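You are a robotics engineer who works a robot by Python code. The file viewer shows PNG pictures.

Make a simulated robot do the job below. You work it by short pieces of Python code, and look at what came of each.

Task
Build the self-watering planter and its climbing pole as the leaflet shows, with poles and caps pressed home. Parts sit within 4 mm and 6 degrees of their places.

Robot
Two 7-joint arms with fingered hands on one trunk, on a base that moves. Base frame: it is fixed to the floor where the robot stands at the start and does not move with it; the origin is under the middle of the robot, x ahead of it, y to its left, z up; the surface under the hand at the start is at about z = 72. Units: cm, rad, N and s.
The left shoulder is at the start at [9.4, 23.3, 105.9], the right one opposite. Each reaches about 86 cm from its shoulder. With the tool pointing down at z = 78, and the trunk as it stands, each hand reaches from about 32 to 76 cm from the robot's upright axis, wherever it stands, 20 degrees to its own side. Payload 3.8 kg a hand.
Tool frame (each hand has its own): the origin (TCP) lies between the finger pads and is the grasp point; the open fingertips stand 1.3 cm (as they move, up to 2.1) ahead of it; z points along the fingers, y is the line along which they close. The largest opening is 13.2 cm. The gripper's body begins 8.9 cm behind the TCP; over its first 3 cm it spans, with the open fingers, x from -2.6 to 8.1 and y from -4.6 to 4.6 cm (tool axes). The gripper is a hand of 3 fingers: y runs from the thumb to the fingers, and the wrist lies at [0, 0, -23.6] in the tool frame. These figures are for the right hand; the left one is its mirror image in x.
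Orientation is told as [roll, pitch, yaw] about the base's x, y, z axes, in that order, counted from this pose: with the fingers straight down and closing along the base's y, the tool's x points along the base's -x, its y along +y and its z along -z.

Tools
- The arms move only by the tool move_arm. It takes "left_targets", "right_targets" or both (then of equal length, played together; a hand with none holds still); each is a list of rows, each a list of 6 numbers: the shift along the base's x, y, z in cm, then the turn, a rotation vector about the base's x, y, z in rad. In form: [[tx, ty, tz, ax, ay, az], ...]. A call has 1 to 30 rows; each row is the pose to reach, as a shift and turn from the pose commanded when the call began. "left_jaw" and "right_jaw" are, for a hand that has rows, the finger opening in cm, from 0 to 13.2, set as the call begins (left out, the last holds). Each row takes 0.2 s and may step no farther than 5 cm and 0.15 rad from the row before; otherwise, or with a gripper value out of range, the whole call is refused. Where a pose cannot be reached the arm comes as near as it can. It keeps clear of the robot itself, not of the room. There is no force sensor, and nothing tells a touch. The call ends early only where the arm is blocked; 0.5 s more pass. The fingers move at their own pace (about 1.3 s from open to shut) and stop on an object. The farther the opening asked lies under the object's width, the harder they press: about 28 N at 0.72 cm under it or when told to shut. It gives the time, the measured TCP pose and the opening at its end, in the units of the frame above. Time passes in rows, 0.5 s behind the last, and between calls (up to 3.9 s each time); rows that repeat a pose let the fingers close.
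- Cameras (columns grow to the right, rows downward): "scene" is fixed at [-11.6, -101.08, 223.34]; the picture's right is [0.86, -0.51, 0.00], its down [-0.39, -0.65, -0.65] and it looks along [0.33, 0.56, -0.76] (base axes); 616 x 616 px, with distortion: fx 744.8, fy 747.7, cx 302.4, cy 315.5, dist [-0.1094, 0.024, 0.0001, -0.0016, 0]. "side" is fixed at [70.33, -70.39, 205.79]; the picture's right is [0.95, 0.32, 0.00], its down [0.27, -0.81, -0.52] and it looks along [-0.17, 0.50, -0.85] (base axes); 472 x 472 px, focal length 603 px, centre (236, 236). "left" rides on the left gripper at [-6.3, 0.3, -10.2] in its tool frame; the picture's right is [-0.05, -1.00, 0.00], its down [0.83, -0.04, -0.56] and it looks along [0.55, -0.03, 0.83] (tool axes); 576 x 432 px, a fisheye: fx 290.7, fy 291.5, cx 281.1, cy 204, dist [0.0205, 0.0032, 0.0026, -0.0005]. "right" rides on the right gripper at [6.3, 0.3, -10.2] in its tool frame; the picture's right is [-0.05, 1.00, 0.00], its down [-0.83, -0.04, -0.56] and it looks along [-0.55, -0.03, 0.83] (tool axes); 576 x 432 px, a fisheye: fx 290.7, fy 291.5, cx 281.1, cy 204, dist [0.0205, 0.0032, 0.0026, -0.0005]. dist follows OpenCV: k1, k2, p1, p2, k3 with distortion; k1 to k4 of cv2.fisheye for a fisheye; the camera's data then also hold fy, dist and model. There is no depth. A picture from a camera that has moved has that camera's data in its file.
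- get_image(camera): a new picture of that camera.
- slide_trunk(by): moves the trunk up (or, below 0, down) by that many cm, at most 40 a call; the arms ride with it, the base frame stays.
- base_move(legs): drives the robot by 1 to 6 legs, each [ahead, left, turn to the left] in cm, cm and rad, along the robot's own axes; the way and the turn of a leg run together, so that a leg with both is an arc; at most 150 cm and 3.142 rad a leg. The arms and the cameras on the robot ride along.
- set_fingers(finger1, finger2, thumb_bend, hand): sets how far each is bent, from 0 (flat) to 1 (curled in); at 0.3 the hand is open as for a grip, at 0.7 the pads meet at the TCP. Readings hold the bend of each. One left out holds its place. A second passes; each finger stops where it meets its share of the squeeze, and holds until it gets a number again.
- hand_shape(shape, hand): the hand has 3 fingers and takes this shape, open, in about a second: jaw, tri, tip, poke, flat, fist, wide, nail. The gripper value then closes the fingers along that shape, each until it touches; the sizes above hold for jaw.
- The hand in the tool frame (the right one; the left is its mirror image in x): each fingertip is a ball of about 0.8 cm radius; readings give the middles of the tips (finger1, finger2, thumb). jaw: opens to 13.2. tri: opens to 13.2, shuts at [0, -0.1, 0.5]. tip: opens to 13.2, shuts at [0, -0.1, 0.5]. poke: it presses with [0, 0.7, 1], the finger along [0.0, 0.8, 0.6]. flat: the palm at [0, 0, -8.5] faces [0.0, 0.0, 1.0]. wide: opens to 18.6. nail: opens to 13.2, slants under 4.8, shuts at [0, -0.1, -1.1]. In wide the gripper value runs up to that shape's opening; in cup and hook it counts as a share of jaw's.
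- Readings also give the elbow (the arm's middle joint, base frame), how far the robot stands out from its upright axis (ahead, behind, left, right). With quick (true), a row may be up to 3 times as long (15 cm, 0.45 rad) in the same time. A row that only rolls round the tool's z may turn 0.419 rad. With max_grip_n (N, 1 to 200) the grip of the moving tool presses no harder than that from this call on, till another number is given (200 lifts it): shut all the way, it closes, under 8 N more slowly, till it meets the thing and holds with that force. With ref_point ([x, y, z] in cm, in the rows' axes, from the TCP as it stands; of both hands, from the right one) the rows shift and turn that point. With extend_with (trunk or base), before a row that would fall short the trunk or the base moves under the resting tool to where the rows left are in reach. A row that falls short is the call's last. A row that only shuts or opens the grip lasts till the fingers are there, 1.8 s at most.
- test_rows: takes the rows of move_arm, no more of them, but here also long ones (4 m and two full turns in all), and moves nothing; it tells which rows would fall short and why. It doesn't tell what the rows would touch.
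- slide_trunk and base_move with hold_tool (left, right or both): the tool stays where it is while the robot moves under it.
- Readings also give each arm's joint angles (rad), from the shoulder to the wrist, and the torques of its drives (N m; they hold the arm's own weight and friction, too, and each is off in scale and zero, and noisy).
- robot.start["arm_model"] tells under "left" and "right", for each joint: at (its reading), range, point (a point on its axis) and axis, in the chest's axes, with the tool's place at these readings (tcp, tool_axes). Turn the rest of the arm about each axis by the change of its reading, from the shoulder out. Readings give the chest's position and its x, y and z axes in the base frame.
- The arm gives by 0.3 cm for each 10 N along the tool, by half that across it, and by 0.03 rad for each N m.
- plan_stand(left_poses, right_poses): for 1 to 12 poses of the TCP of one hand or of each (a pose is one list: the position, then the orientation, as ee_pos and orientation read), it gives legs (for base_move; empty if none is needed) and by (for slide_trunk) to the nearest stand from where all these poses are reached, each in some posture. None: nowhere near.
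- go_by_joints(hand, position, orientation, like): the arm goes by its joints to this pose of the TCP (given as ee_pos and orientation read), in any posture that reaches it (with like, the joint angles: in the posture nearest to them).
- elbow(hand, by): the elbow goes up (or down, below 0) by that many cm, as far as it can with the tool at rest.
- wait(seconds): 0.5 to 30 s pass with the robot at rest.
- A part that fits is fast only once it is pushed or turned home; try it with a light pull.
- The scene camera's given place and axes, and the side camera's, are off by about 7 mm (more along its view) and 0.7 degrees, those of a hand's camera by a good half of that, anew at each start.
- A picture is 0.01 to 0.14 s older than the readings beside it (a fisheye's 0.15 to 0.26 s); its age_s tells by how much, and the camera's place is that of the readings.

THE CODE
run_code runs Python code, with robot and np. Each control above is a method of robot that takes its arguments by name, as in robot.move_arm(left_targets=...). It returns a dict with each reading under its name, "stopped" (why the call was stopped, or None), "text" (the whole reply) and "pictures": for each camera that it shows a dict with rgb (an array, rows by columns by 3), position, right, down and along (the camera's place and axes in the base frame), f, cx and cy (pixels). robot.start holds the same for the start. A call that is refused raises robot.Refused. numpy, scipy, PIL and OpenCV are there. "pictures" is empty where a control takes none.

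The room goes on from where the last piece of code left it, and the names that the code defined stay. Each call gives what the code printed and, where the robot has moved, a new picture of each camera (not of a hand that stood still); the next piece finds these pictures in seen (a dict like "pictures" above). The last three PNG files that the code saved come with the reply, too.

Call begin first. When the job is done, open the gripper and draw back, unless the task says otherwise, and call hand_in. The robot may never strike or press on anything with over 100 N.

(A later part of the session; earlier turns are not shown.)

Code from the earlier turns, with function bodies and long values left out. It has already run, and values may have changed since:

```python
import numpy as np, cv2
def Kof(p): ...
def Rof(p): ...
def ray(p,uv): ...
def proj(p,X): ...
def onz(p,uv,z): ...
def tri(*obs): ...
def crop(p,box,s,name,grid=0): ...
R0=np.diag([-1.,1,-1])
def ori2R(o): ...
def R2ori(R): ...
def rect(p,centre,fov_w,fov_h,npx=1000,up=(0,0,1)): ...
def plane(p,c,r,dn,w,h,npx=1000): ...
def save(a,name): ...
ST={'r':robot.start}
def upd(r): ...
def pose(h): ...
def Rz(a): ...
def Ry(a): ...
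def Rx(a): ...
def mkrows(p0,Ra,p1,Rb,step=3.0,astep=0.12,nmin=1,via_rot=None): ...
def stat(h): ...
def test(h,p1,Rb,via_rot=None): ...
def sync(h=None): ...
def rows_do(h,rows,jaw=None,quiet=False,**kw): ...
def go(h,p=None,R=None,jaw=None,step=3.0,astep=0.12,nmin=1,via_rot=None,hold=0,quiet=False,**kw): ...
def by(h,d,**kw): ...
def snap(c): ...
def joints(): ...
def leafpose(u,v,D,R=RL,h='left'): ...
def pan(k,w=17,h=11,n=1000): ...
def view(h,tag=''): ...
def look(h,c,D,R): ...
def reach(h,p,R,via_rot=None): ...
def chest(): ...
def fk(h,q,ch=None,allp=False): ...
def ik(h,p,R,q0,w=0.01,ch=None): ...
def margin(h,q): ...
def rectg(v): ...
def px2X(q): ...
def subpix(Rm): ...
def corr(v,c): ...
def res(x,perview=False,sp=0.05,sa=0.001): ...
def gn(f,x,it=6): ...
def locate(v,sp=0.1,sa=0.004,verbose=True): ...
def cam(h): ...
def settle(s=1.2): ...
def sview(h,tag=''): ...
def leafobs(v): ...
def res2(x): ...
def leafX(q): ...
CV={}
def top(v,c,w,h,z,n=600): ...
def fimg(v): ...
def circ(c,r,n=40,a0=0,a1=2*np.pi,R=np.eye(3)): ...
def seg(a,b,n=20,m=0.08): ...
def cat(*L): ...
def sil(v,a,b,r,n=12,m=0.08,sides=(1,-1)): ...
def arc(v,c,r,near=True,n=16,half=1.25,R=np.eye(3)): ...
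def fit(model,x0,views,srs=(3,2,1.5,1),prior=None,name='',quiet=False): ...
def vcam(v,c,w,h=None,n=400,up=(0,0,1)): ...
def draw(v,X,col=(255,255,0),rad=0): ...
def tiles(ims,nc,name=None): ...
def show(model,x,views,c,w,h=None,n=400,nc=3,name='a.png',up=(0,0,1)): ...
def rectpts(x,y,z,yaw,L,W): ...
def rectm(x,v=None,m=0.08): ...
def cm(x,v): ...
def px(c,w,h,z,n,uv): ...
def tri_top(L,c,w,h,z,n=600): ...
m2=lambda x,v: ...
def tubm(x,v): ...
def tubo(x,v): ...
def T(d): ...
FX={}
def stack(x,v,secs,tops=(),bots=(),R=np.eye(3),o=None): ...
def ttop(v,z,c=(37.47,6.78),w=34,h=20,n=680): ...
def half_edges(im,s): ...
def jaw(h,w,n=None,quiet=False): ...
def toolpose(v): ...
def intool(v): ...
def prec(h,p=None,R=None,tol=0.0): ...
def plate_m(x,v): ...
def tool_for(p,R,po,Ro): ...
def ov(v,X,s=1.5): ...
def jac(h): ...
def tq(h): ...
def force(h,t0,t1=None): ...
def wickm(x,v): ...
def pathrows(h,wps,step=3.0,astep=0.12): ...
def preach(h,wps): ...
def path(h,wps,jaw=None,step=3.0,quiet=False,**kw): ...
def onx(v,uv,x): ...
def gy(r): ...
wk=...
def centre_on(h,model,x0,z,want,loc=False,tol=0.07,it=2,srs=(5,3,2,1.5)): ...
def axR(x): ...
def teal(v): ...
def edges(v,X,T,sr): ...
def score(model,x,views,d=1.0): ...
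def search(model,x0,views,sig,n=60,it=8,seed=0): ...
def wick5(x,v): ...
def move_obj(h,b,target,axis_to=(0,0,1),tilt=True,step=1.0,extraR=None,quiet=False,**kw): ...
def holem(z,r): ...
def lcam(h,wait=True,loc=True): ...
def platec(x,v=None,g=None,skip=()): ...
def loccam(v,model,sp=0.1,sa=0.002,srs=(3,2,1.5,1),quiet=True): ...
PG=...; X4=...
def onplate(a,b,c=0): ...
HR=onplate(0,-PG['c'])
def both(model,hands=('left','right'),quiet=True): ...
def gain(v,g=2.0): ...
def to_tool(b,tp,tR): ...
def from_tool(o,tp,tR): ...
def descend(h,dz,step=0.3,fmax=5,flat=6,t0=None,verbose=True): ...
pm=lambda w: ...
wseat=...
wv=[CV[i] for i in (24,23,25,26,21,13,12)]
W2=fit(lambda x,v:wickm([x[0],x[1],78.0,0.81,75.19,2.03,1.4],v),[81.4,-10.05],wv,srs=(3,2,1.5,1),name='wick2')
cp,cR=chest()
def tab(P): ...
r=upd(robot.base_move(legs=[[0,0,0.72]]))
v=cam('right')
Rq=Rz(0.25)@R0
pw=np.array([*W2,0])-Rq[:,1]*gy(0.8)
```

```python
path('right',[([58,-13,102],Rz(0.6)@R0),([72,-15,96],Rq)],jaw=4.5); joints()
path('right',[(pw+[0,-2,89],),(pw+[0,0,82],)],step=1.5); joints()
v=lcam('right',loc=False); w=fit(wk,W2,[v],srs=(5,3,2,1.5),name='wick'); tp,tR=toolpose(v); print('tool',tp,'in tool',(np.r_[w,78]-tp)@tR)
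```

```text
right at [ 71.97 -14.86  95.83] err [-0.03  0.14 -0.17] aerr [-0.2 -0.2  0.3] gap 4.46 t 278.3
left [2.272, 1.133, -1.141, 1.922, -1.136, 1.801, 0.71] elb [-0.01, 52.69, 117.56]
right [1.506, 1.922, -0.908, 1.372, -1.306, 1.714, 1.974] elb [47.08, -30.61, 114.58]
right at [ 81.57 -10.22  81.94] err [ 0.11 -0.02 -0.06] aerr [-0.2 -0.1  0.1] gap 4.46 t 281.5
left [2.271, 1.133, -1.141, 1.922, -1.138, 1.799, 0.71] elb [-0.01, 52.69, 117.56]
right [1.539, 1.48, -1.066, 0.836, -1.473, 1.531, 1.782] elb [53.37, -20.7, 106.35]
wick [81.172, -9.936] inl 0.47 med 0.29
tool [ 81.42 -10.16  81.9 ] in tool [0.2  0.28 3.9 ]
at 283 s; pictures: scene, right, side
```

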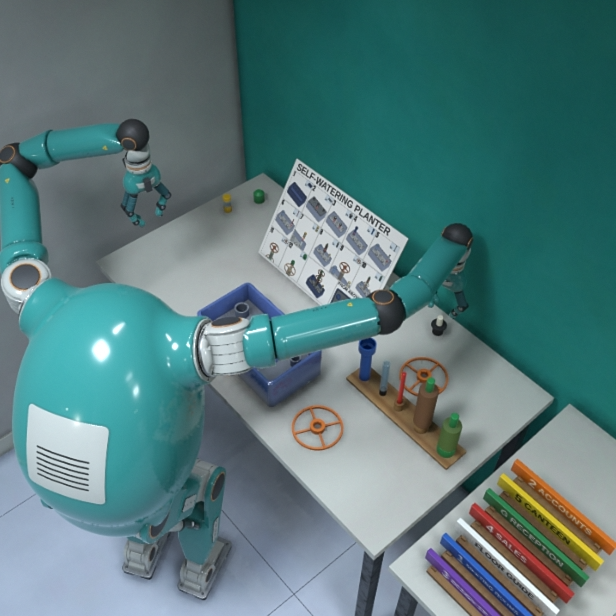

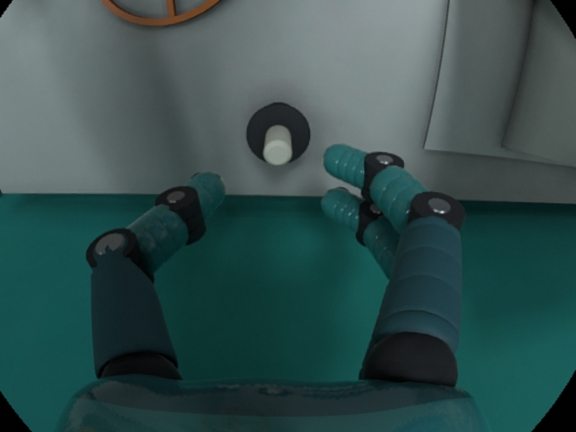

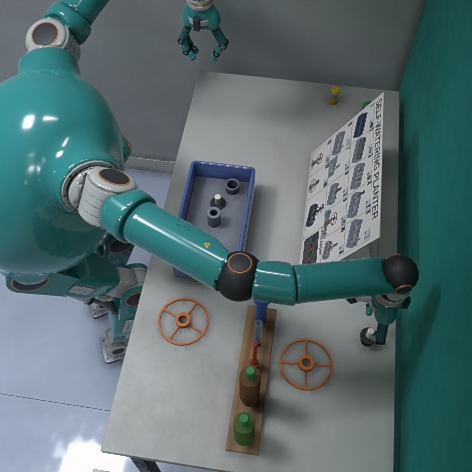

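```python
go('right',pw+[-0.15,0,77.3],step=1)
v,w=centre_on('right',wk,W2,76.8,[0,gy(0.8)],it=1)
jaw('right',2.2,n=7); jaw('right',0); jaw('right',0,n=10)
by('right',[0,0,2],step=0.5); v=lcam('right',loc=False); print(ST['r']['right_fingertips'],ST['r']['right_finger_gap'])
```

```text
right at [ 81.42 -10.21  77.27] err [ 0.11 -0.01 -0.03] aerr [-0.2 -0.1  0.1] gap 4.46 t 284.2
obj [81.44 -9.94] in tool [0.04 0.25 0.55] tool z 77.35
right gap 2.19 tips [[1.22, 1.87, 0.47], [-1.25, 1.89, 0.53], [0.02, -1.88, 0.46]] bend [0.63, 0.63, 0.63]
right gap 0.75 tips [[1.23, 1.09, 0.45], [-1.11, 1.23, 0.43], [-0.01, -1.16, 0.37]] bend [0.68, 0.68, 0.68]
right gap 0.63 tips [[1.23, 1.09, 0.45], [-1.11, 1.11, 0.54], [-0.01, -1.16, 0.37]] bend [0.69, 0.68, 0.68]
right at [ 81.41 -10.23  79.12] err [ 0.1  -0.03 -0.18] aerr [-0.2 -0.1  0.1] gap 0.63 t 290.4
[[1.21, 0.99, 0.53], [-1.11, 1.11, 0.54], [-0.01, -1.16, 0.37]] 0.63
at 292 s; pictures: scene, right, side
```

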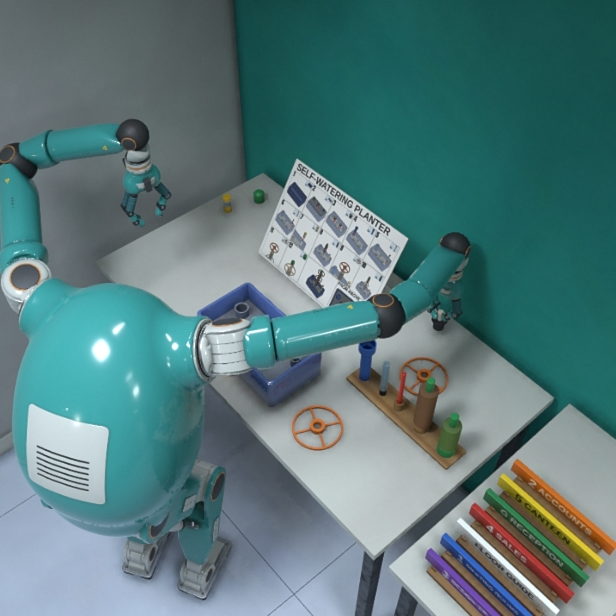

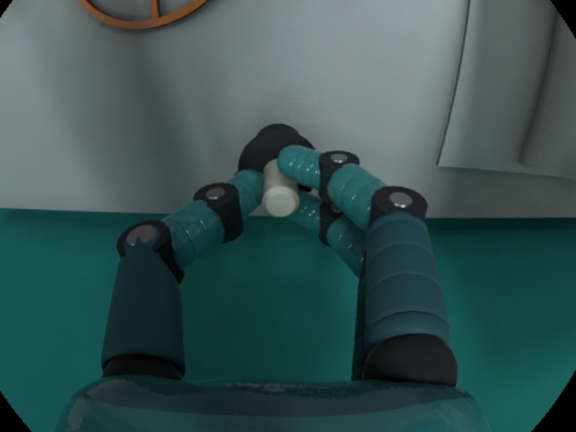

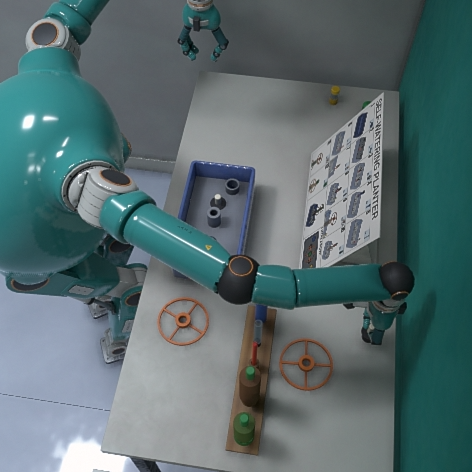

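```python
wps=[(pw+[-1,-2,88],),([72,-15,98],),([58,-12,102],Rz(0.7)@R0),([52,6,102],Rz(1.4)@R0)]
if preach('right',wps):
    path('right',wps,step=2.5)
    r=upd(robot.base_move(legs=[[0,0,-0.6]])); sync(); stat('left'); stat('right'); print(r['robot x, y, heading'])
```

```text
right at [ 52.15   6.21 102.04] err [0.15 0.21 0.04] aerr [0.2 0.3 0.1] gap 0.64 t 297.0
left pos [41.44, 16.99, 101.81] ori [-0.003, -0.003, 1.019] gap 3.68 q [2.264, 1.131, -1.145, 1.925, -1.141, 1.794, 0.709] elb [29.89, 43.37, 117.61] t 299.2
right pos [46.34, -24.54, 102.15] ori [0.005, -0.002, 0.797] gap 0.63 q [1.895, 1.567, -0.812, 1.95, -1.176, 1.943, 1.847] elb [30.79, -47.34, 113.75] t 299.2
[0.13, -0.14, 0.116]
at 299 s; pictures: scene, right, left, side
```

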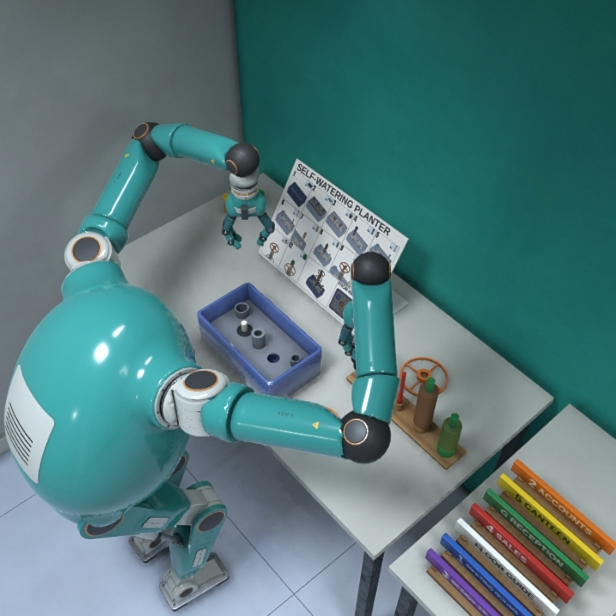

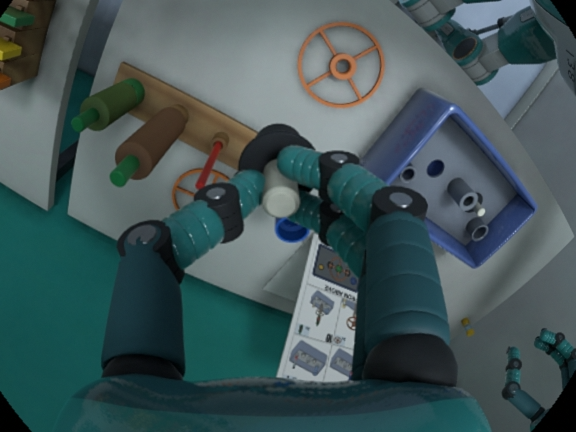

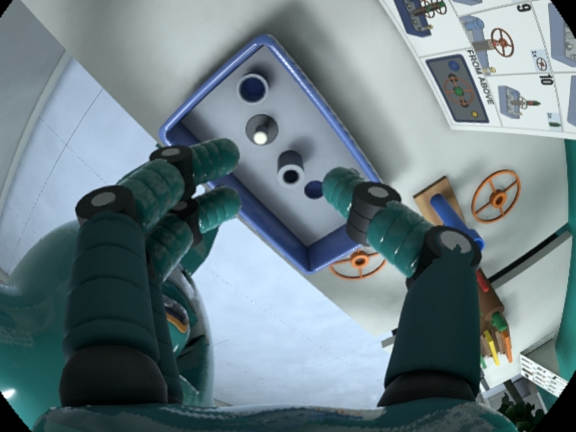

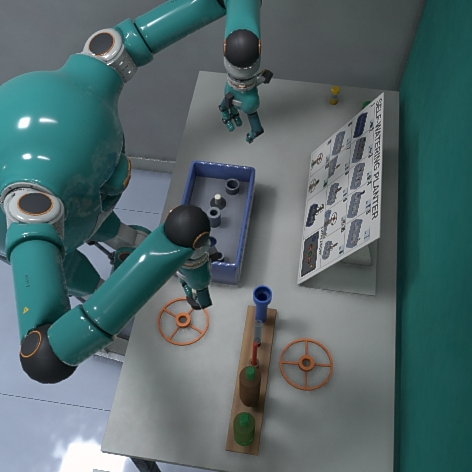

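```python
Rq=Rz(0.18+np.pi/2)@R0
Rl=Rz(0.18+0.95)@Ry(0.35)@R0; pl_=look('left',[HR[0],HR[1],85],27,Rl); print(pl_)
if reach('left',pl_,Rl): go('left',pl_,Rl,jaw=13.2)
wps=[([40,-6,96],Rq),(HR+[0.25,0,14],)]
if preach('right',wps): path('right',wps,step=2.5)
pm=lambda w:platec(X4,skip=('hl',))
l,r=both(pm,quiet=False); tp,tR=toolpose(r); joints()
b=fit(wick5,[*(tp+tR@[0,.1,5.25]),0,0],[l],srs=(5,3,2,1.5),prior=[.2,.2,.2,.05,.05],name='held L')
b=fit(wick5,[*(tp+tR@[0,.1,5.25]),0,0],[l,r],srs=(5,3,2,1.5,1),prior=[1,1,1,.1,.1],name='held LR')
tiles([draw(gain(vcam(v,b[:3]+[0,0,3],10,10,450),1.4),wick5(b,v)[0]) for v in (l,r)],2,'a.png');
```

```text
[43.19 12.46 93.54]
left at [43.3  12.47 93.6 ] err [0.11 0.01 0.06] aerr [ 0.1  0.  -0.2] gap 13.17 t 300.4
right at [38.78  1.19 90.46] err [ 0.09 -0.   -0.12] aerr [-0.1 -0.2 -0.3] gap 0.63 t 303.5
cam shift [-0.04 -0.07  0.02] rot [0.09 0.06 0.05] n 90 of 112
cam shift [ 0.13 -0.07  0.11] rot [ 0.    0.01 -0.07] n 102 of 116
left [2.002, 1.117, -1.154, 1.866, -1.112, 1.485, 0.67] elb [31.12, 44.72, 111.55]
right [2.012, 0.833, -1.105, 2.087, -1.408, 1.71, 1.662] elb [43.8, -27.86, 109.78]
held L [38.617, 1.183, 85.414, 0.04, -0.075] inl 0.43 med 0.27
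held LR [38.549, 1.146, 85.475, -0.022, 0.003] inl 0.27 med 0.25
at 305 s; pictures: scene, right, left, side, a.png
```

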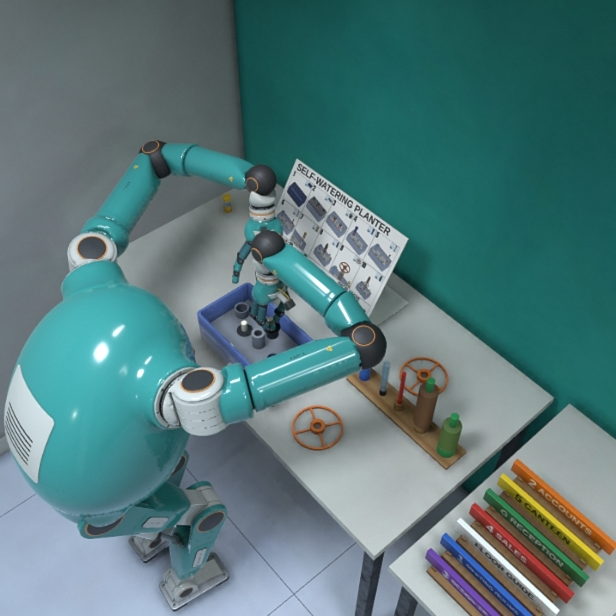

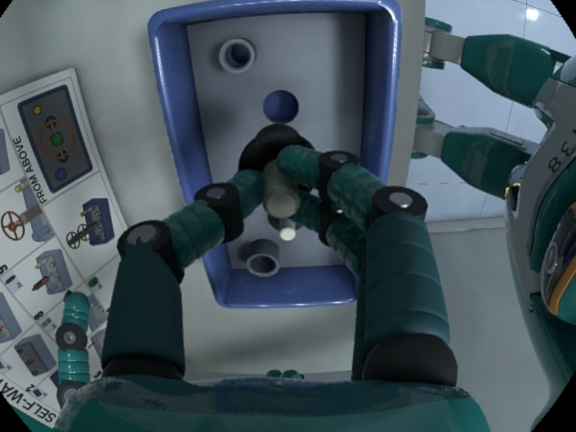

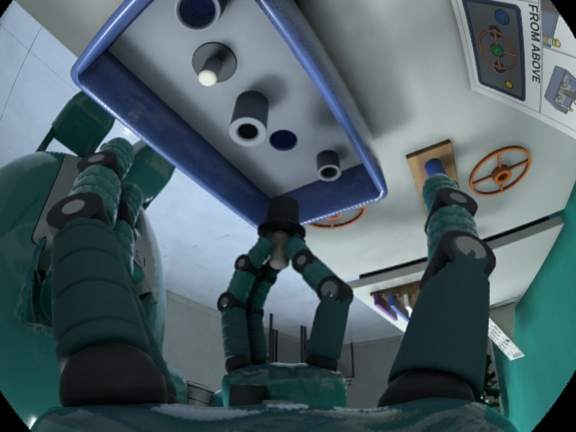

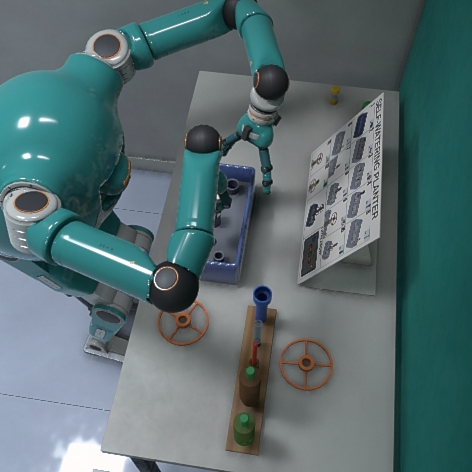

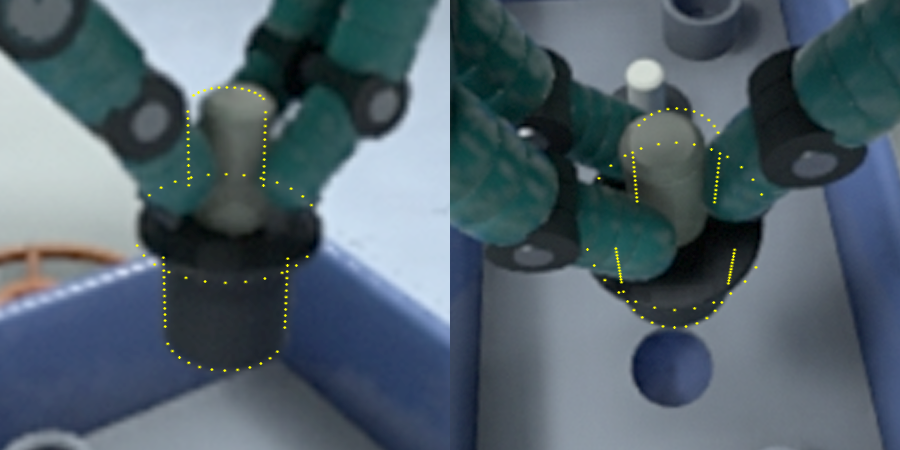

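```python
b=fit(wick5,[38.58,1.15,85.42,0.02,-0.065],[l,r],srs=(2.5,2,1.5,1),prior=[1,1,1,.1,.1],name='held LR')
tiles([draw(gain(vcam(v,b[:3]+[0,0,3],10,10,450),1.4),wick5(b,v)[0]) for v in (l,r)],2,'a.png');
OT=to_tool(b,*toolpose(r)); print(OT)
```

```text
held LR [38.587, 1.165, 85.456, -0.002, -0.047] inl 0.30 med 0.19
(array([0.14, 0.25, 5.06]), array([-0.01,  0.04, -1.  ]))
at 305 s; pictures: a.png
```

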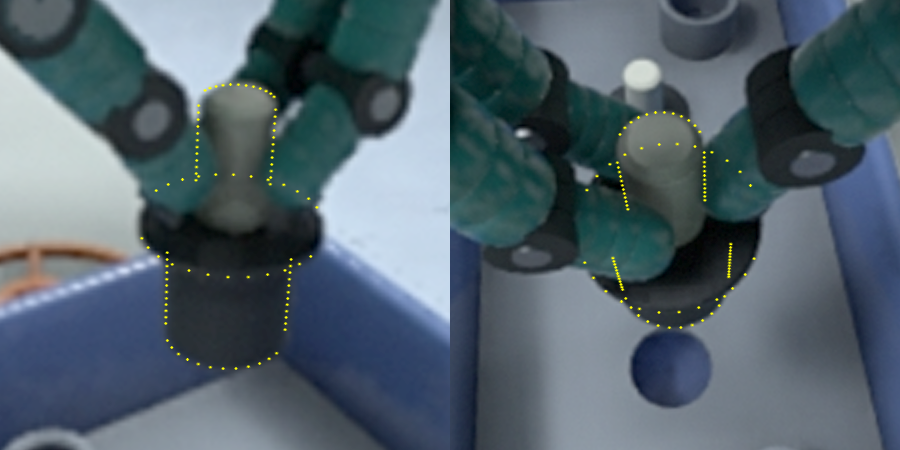

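```python
def where(h,OT,pm,quiet=True):
    v=loccam(lcam(h,loc=False),pm,quiet=quiet)[0]; return from_tool(OT,*toolpose(v)),v
def servo(h,OT,pm,target,tol=0.05,it=3):
    for k in range(it+1):
        b,v=where(h,OT,pm); e=b[:3]-target; print('  off',e,'tilt',b[3:]*57.3)
        if np.hypot(*e[:2])<tol or k==it: return b,v
        by(h,[-e[0],-e[1],0],quiet=True)
pm=lambda w:platec(X4,skip=('hl','hr'))
move_obj('right',b,HR+[0,0,0.7],step=1.2)
b,v=servo('right',OT,pm,HR)
d,t0=descend('right',1.5,fmax=4)
b,v=where('right',OT,pm); print(b[:3]-HR)
```

```text
right at [38.58  1.22 82.35] err [-0.2   0.   -0.05] aerr [-0.   0.2 -0.2] gap 0.68 t 306.5
  off [-0.02 -0.03  0.79] tilt [-0.1   0.35]
0.30 z82.17 e0.07 F(0.1 -0.5 1.0) | 0.60 z81.84 e0.04 F(0.0 -0.8 1.8) | 0.90 z81.48 e-0.02 F(0.3 -0.5 0.9) | 1.20 z81.15 e-0.05 F(-0.1 -0.8 1.3) | 1.50 z80.90 e0.00 F(0.1 -0.5 0.7)
[-0.24  0.08 -0.85]
at 312 s; pictures: scene, right, side
```

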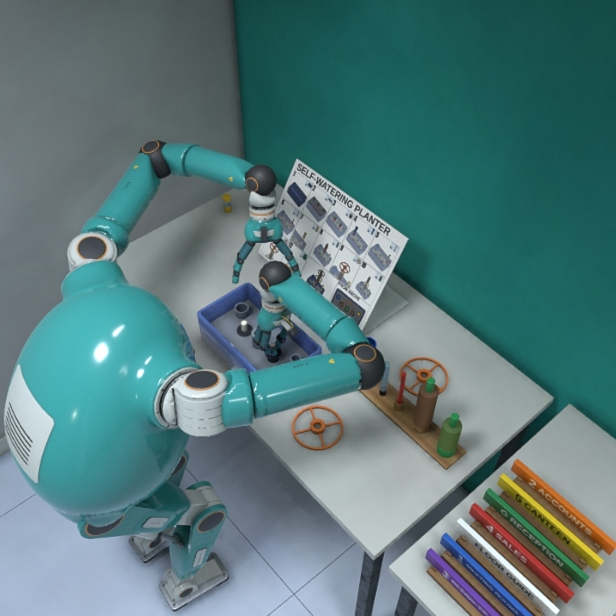

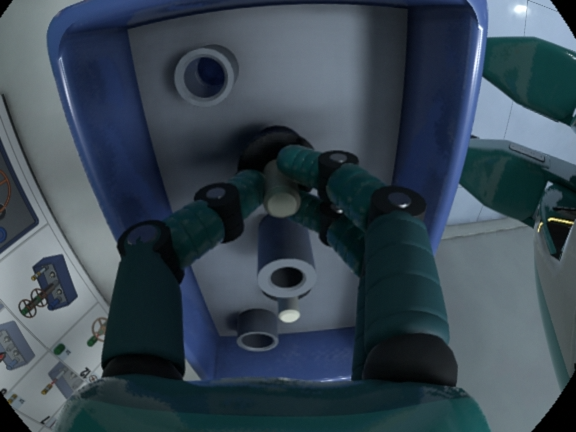

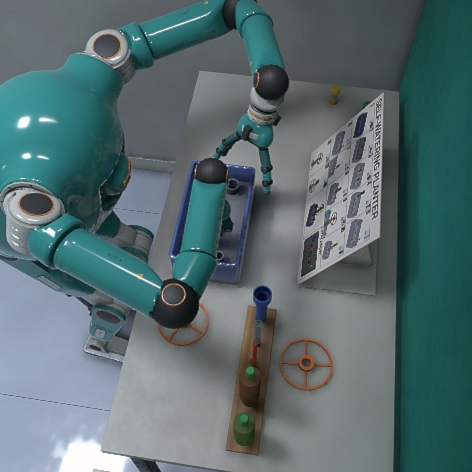

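```python
by('right',[0.1,-0.03,0],quiet=True)
d,t0=descend('right',2.4,step=0.25,fmax=4.0,t0=t0)
b0,v=where('right',OT,pm); print(b0[:3]-HR)
if b0[2]-HR[2]<-2.7:
    jaw('right',3.4); by('right',[0,0,7],step=1.5)
    l,r=both(pm)
    b=fit(wseat,[*(HR-[0,0,2.9]),0,0],[l,r],srs=(3,2,1.5,1),prior=[.5,.5,.5,.05,.05],name='seated'); print(b[:3]-HR)
    tiles([draw(gain(vcam(v,b[:3]+[0,0,4],10,10,400),1.4),wseat(b,v)[0]) for v in (l,r)],2,'a.png')
```

```text
0.25 z80.70 e0.05 F(-0.1 0.2 0.7) | 0.50 z80.39 e-0.01 F(0.1 -0.6 0.9) | 0.75 z80.00 e-0.15 F(-0.2 -0.6 1.0) | 1.00 z79.84 e-0.06 F(0.2 -0.6 1.0) | 1.25 z79.47 e-0.18 F(0.3 0.3 -1.3) | 1.50 z79.29 e-0.11 F(-0.0 -0.6 0.8) | 1.75 z79.10 e-0.05 F(-0.0 0.1 0.9) | 2.00 z78.89 e-0.01 F(0.4 -0.6 1.3) | 2.25 z78.73 e0.08 F(0.1 -1.2 6.0) | STOP
[-0.21 -0.06 -2.93]
right gap 3.6 tips [[1.24, 2.47, 0.54], [-1.21, 2.5, 0.43], [0.0, -2.56, 0.38]] bend [0.6, 0.6, 0.59]
right at [38.67  1.03 85.53] err [-0.21 -0.16 -0.12] aerr [-0.   0.1 -0.3] gap 3.6 t 323.0
seated [38.503, 1.212, 73.75, 0.021, 0.006] inl 0.50 med 0.31
[ 0.07  0.02 -2.83]
at 324 s; pictures: scene, right, side, a.png
```

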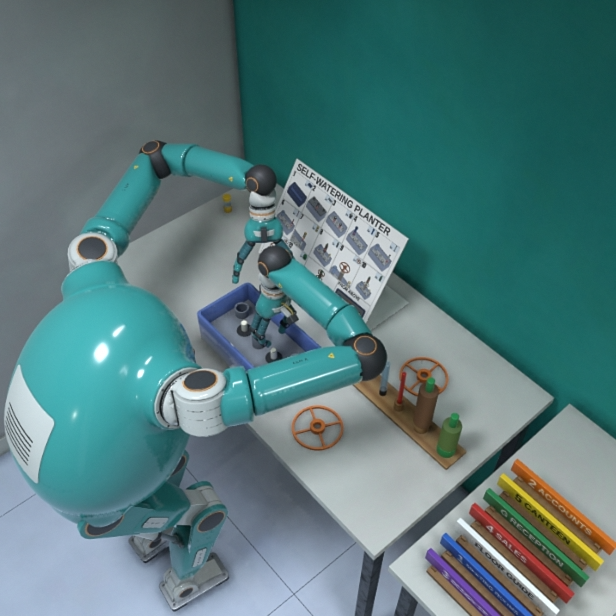

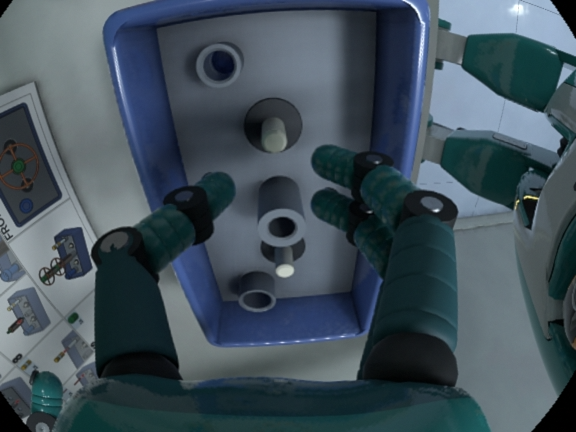

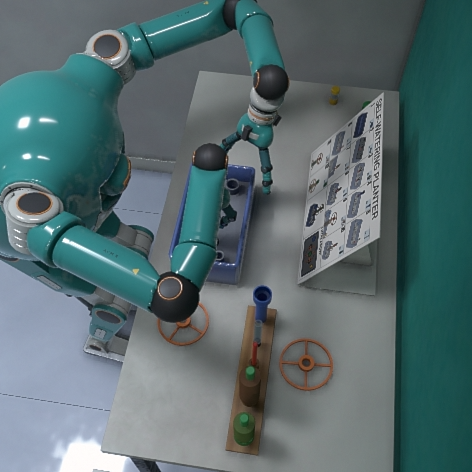

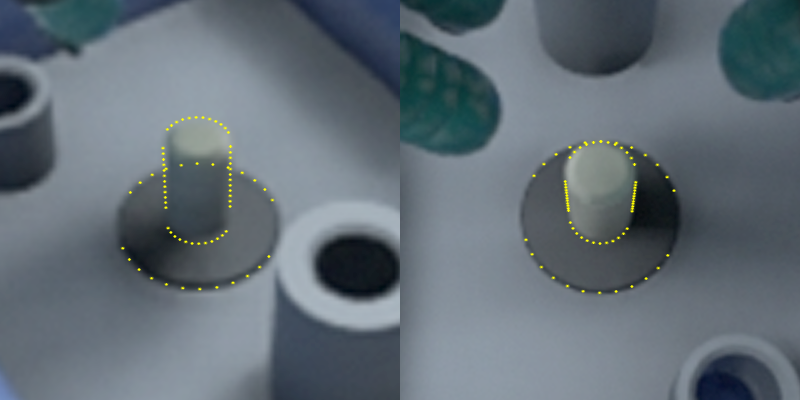

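```python
SB=onplate(PG['a'],PG['b'],PG['hs']); SS=onplate(PG['a'],-PG['b'],PG['hs']); SM=onplate(0,0,PG['hm']); print(SB,SS,SM)
Rl=Rz(0.18+0.75)@Ry(0.35)@R0; pl_=look('left',SB+[0,0,5],30,Rl); print(pl_)
if reach('left',pl_,Rl): go('left',pl_,Rl,quiet=True)
pb=np.array([*FX['blue'][:2],0])-Rq[:,1]*gy(2.05)
wps=[([40,0,95],Rq),(pb+[0,0,95],),(pb+[0,0,89],)]
if preach('right',wps+[(pb+[0,0,85.6],)]):
    path('right',wps,jaw=7,step=2.5)
    v=lcam('right')
    def blue5(x,v): return stack(x,v,[(10.95,12.95,2.05),(0.1,8.5,1.31)],[(12.95,2.05)],[(10.9,2.05),(0.0,1.31),(12.95,1.7)],R=axR(x),o=np.array(x[:3]))
    b=fit(blue5,[*FX['blue'][:2],73.2,0,0],[v,CV[24],CV[26],CV[13],CV[25]],srs=(3,2,1.5,1),name='blue')
    show(blue5,b,[v,CV[24]],b[:3]+[0,0,9],16,16,500,2); joints()
```

```text
[38.41 18.03 79.04] [42.28 -3.16 79.04] [37.4  6.9 81.1]
[46.67 30.11 94.35]
right at [ 56.25 -13.21  88.92] err [-0.03 -0.2  -0.08] aerr [-0.2 -0.  -0.3] gap 6.89 t 329.6
blue [56.176, -13.07, 73.266, -0.002, -0.001] inl 0.64 med 0.25
left [1.859, 1.34, -1.077, 1.587, -1.089, 1.754, 0.005] elb [25.45, 50.41, 111.25]
right [1.866, 1.141, -1.127, 1.684, -1.497, 1.677, 0.916] elb [39.92, -37.99, 108.74]
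at 331 s; pictures: scene, right, left, side, a.png
```

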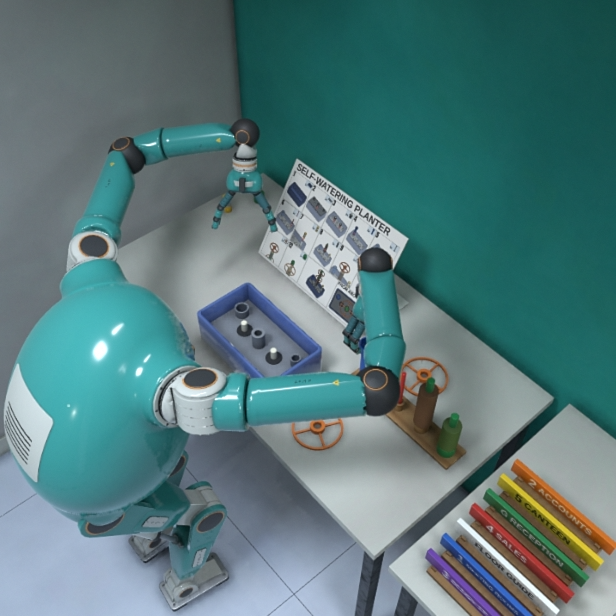

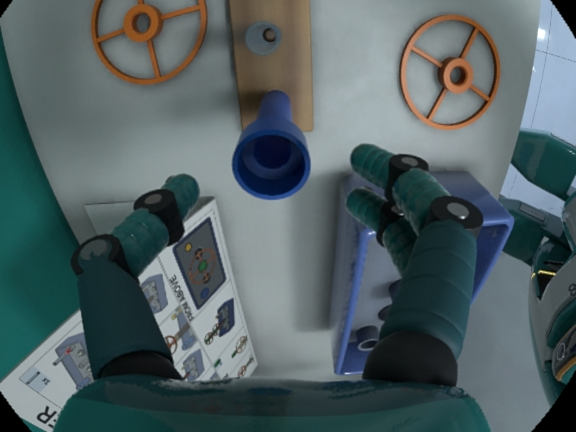

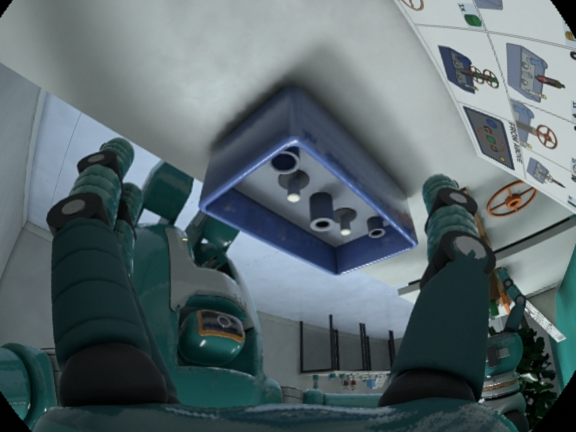

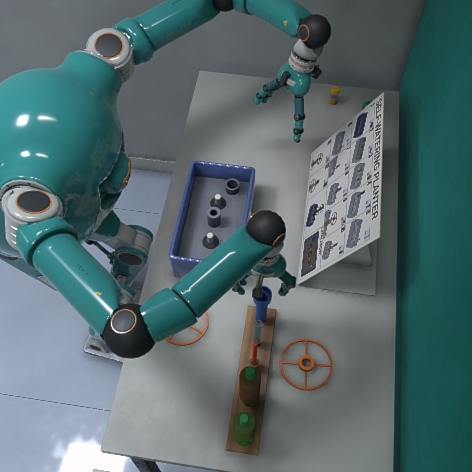

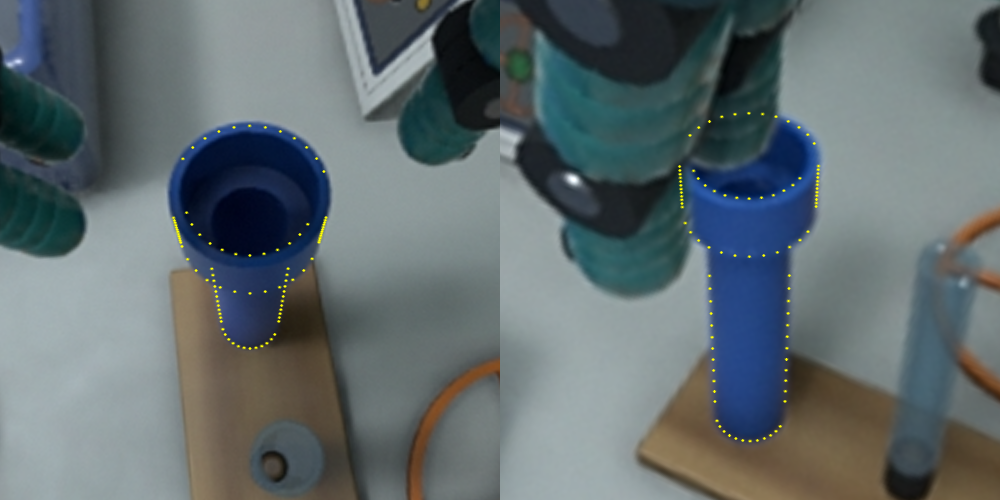

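```python
go('right',pb+[0,0.1,85.7],step=1,quiet=True)
v,w=centre_on('right',lambda x,v:blue5([x[0],x[1],73.27,0,0],v),b[:2],85.2,[0,gy(2.05)],it=2,tol=0.09)
jaw('right',4.6,n=7); jaw('right',0); jaw('right',0,n=15)
t0=tq('right')
for k in range(3):
    by('right',[0,0,1.5],step=0.4,quiet=True); print(force('right',t0))
v=lcam('right'); tp,tR=toolpose(v)
b=fit(blue5,[*w,77.75,0,0],[v],srs=(5,3,2,1.5,1),prior=[.5,.5,.1,.05,.05],name='blue held'); show(blue5,b,[v],b[:3]+[0,0,9],16,16,500,1);
```

```text
obj [ 56.17 -13.09] in tool [0.16 0.02 0.42] tool z 85.62
obj [ 56.07 -13.09] in tool [0.04 0.14 0.53] tool z 85.73
right gap 4.56 tips [[1.2, 2.92, 0.47], [-1.16, 3.05, 0.49], [0.02, -3.21, 0.41]] bend [0.56, 0.56, 0.56]
right gap 3.6 tips [[1.29, 2.58, 0.5], [-1.15, 2.58, 0.56], [-0.01, -2.61, 0.4]] bend [0.6, 0.59, 0.59]
right gap 3.47 tips [[1.14, 2.41, 0.46], [-1.18, 2.55, 0.53], [-0.01, -2.61, 0.4]] bend [0.61, 0.6, 0.59]
[ 0.12  0.26 -0.89]
[ 0.14  0.4  -1.04]
[-0.1   0.18 -0.1 ]
blue held [56.287, -13.278, 78.014, -0.007, -0.015] inl 0.60 med 0.21
at 343 s; pictures: scene, right, side, a.png
```

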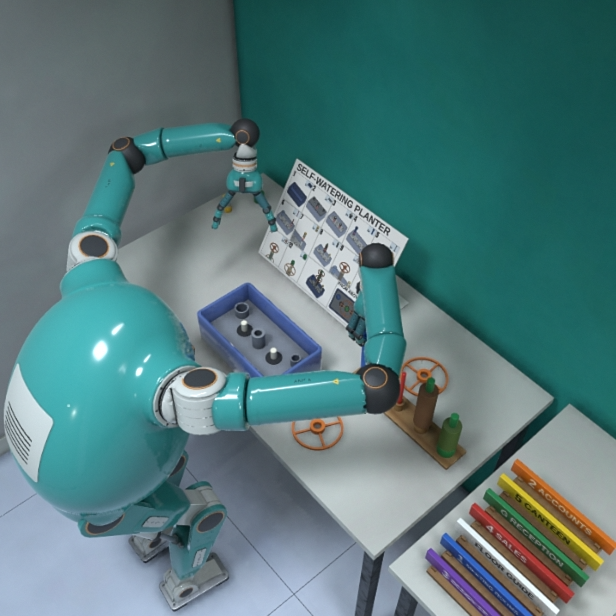

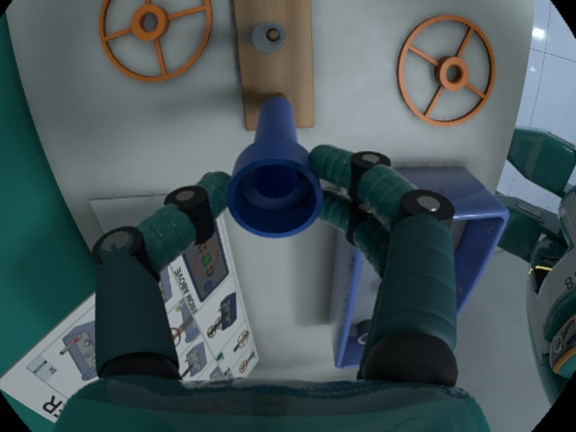

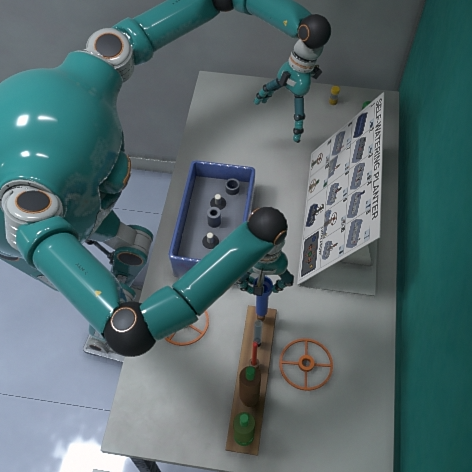

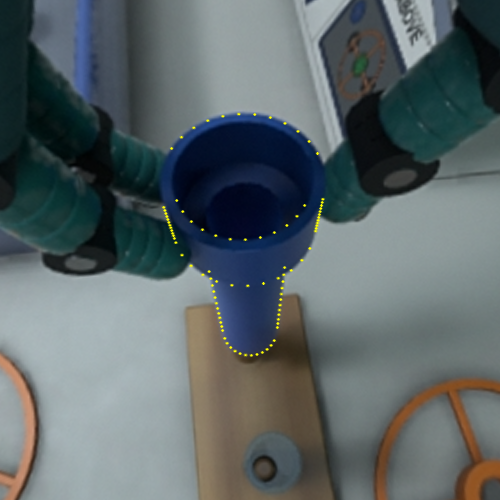

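```python
OT=to_tool(b,tp,tR); print(OT)
Rl=Rz(0.18+0.6)@Ry(0.2)@R0; pl_=look('left',SB+[0,0,3],32,Rl); print(pl_)
if reach('left',pl_,Rl): go('left',pl_,Rl,quiet=True)
by('right',[0,0,7.5],step=1.5,quiet=True)
wps=[([44,5,98],),([SB[0],SB[1],97],)]
if preach('right',wps+[([SB[0],SB[1],85],)]):
    path('right',wps,step=2.5)
    l,r=both(pm,quiet=False); b0=from_tool(OT,*toolpose(r)); print(b0)
    b=fit(blue5,b0,[l,r],srs=(4,3,2,1.5,1),prior=[1,1,1,.1,.1],name='held LR')
    tiles([draw(gain(vcam(v,b[:3]+[0,0,5],20,20,500),1.2),blue5(b,v)[0]) for v in (l,r)],2,'a.png'); joints()
```

```text
(array([ 0.2 ,  0.07, 12.13]), array([-0.01,  0.01, -1.  ]))
[48.13 28.58 95.83]
right at [38.29 18.05 96.9 ] err [-0.12  0.02 -0.1 ] aerr [-0.3 -0.1 -0.3] gap 3.45 t 348.9
cam shift [-0.08 -0.09 -0.09] rot [ 0.14  0.07 -0.03] n 74 of 105
cam shift [ 0.08 -0.05 -0.01] rot [-0.03 -0.04 -0.01] n 23 of 27
[38.46 17.9  84.81 -0.01 -0.02]
held LR [38.421, 17.943, 84.58, -0.013, -0.011] inl 0.36 med 0.27
left [1.927, 1.258, -1.093, 1.607, -1.216, 1.792, -0.045] elb [27.15, 48.39, 112.53]
right [2.274, 0.358, -1.18, 1.477, -1.365, 1.721, 1.588] elb [40.88, -11.53, 115.58]
at 350 s; pictures: scene, right, left, side, a.png
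```

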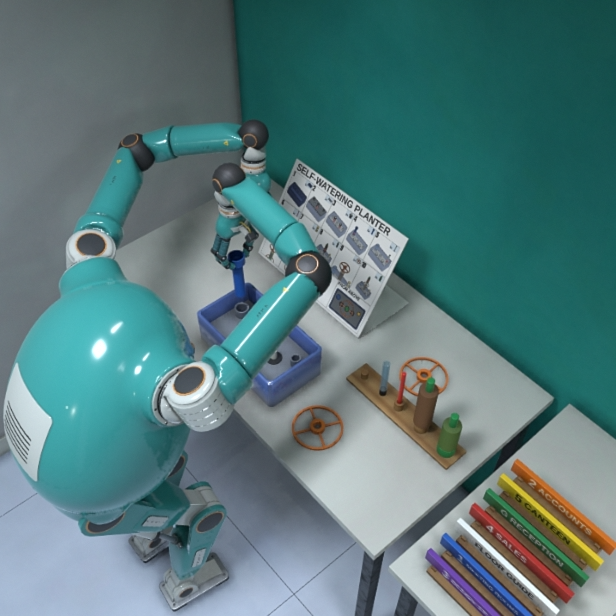

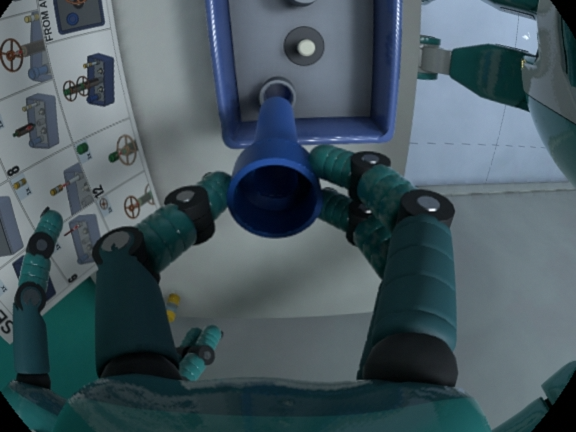

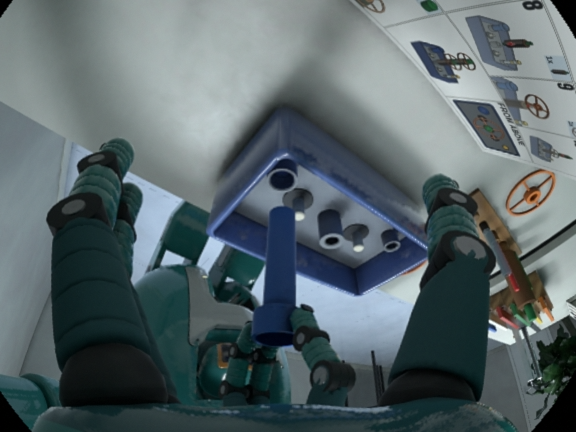

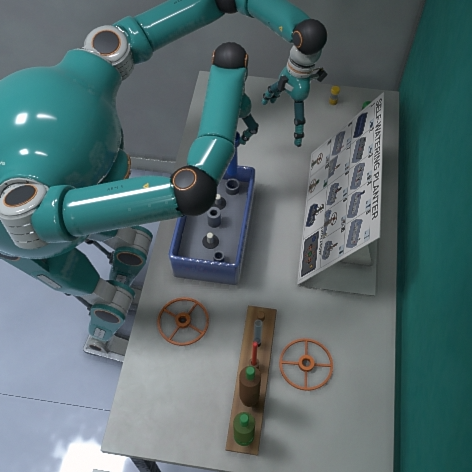

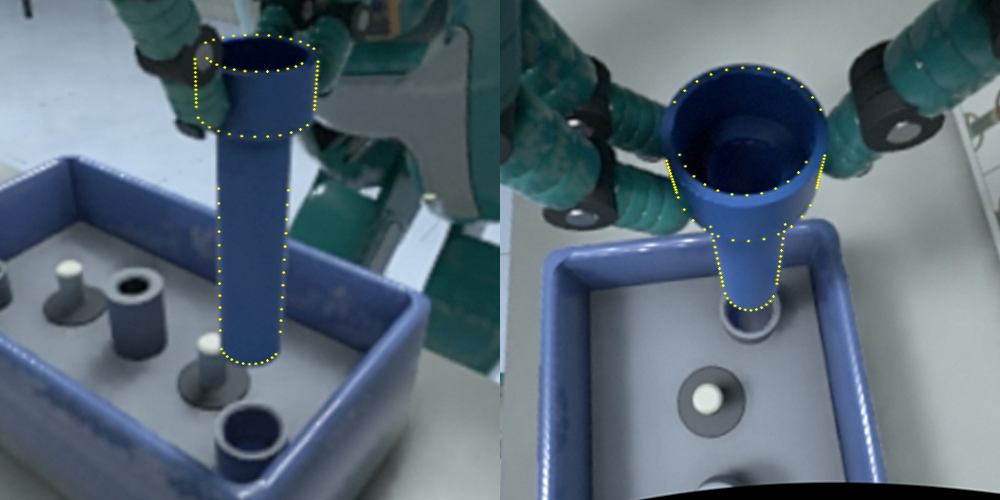

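```python
WKS=[np.array([36.362,12.565,73.72]),np.array([38.503,1.212,73.73])]
def base_m(w,skip=()):
    L=[platec(X4,skip=('hl','hr')+tuple(skip))]
    for k in WKS: L+=[arc(w,k+[0,0,3.19],2.03,False,12),arc(w,k+[0,0,2.89],2.03,True,12)]
    return cat(*L)
def measure(model,b0,pm,hands=('left','right'),srs=(3,2,1.5,1),name='held'):
    vs=both(pm,hands); b=fit(model,b0,vs,srs=srs,prior=[.3,.3,.3,.03,.03],name=name); return b,vs
def look_at(model,b,vs,tgt,r,w=10,dz=1.5,name='a.png',g=1.3):
    tiles([draw(draw(gain(vcam(v,np.array(tgt)+[0,0,dz],w,w,450),g),model(b,v)[0]),circ(tgt,r)[0],(255,0,0)) for v in vs],len(vs),name)
move_obj('right',b,SB+[0,0,0.5],step=1.0)
b,vs=measure(blue5,[*(SB+[0,0,.5]),0,0],base_m); print(b[:3]-SB)
if np.hypot(*(b[:2]-SB[:2]))>0.06 or np.abs(b[3:]).max()>0.008:
    move_obj('right',b,SB+[0,0,0.4]); b,vs=measure(blue5,[*(SB+[0,0,.4]),0,0],base_m); print(b[:3]-SB)
look_at(blue5,b,vs,SB,1.42)
```

```text
right at [38.5  17.8  91.86] err [-0.03 -0.16 -0.1 ] aerr [ 0.1  0.  -0.4] gap 3.45 t 351.6
held [38.379, 17.865, 79.29, -0.005, -0.003] inl 0.31 med 0.29
[-0.03 -0.17  0.25]
right at [38.6  17.93 92.04] err [ 0.   -0.13 -0.07] aerr [-0.   0.2 -0.3] gap 3.45 t 353.2
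held [38.387, 18.192, 79.546, 0.006, 0.007] inl 0.43 med 0.27
[-0.02  0.16  0.51]
at 354 s; pictures: scene, right, side, a.png
```

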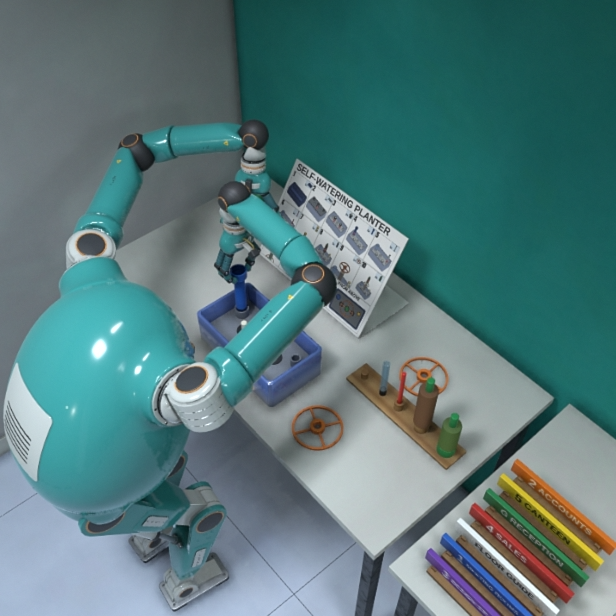

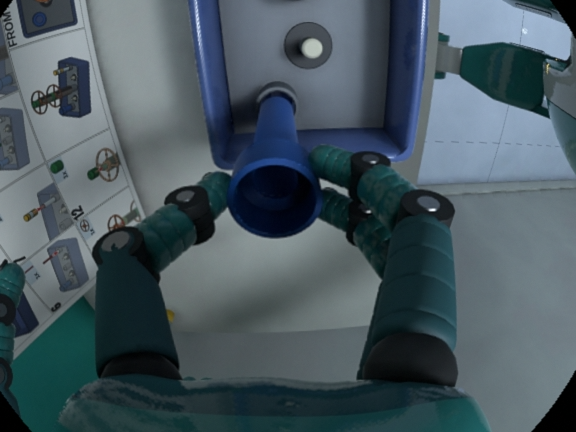

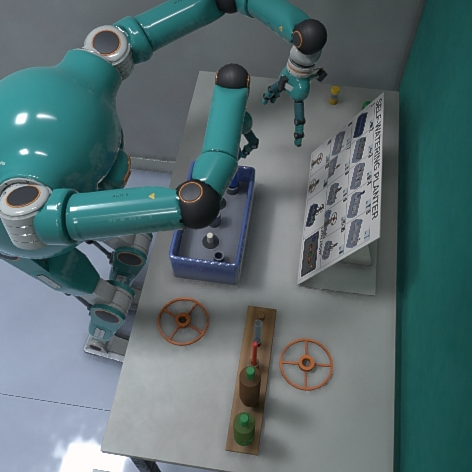

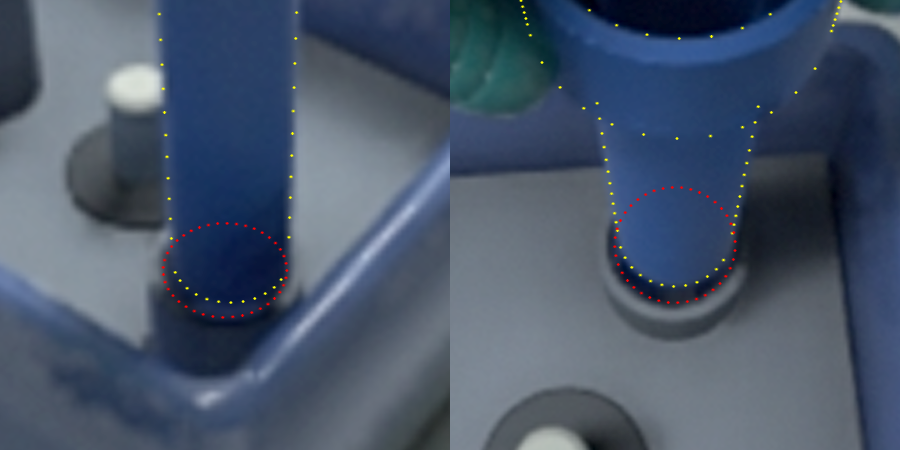

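```python
by('right',[0.02,-0.13,-0.1],quiet=True)
b,vs=measure(blue5,[*(SB+[0,0,.35]),0,0],base_m); print(b[:3]-SB)
if np.hypot(*(b[:2]-SB[:2]))<0.1:
    d,t0=descend('right',1.8,fmax=4)
    b,vs=measure(blue5,b-[0,0,d,0,0],base_m); print(b[:3]-SB)
look_at(blue5,b,vs,SB,1.42,w=16,dz=4)
```

```text
held [38.435, 18.092, 79.545, 0.01, -0.002] inl 0.41 med 0.29
[0.03 0.06 0.5 ]
0.30 z91.70 e-0.01 F(-0.6 0.5 0.3) | 0.60 z91.37 e-0.04 F(0.2 -0.2 0.5) | 0.90 z91.07 e-0.04 F(-0.7 0.6 0.0) | 1.20 z90.77 e-0.04 F(0.0 -0.1 0.6) | 1.50 z90.50 e-0.01 F(0.1 -0.3 0.3) | 1.80 z90.07 e-0.14 F(-0.1 -0.0 0.5)
held [38.321, 17.99, 77.576, 0.015, 0.014] inl 0.31 med 0.32
[-0.09 -0.04 -1.46]
at 362 s; pictures: scene, right, side, a.png
```

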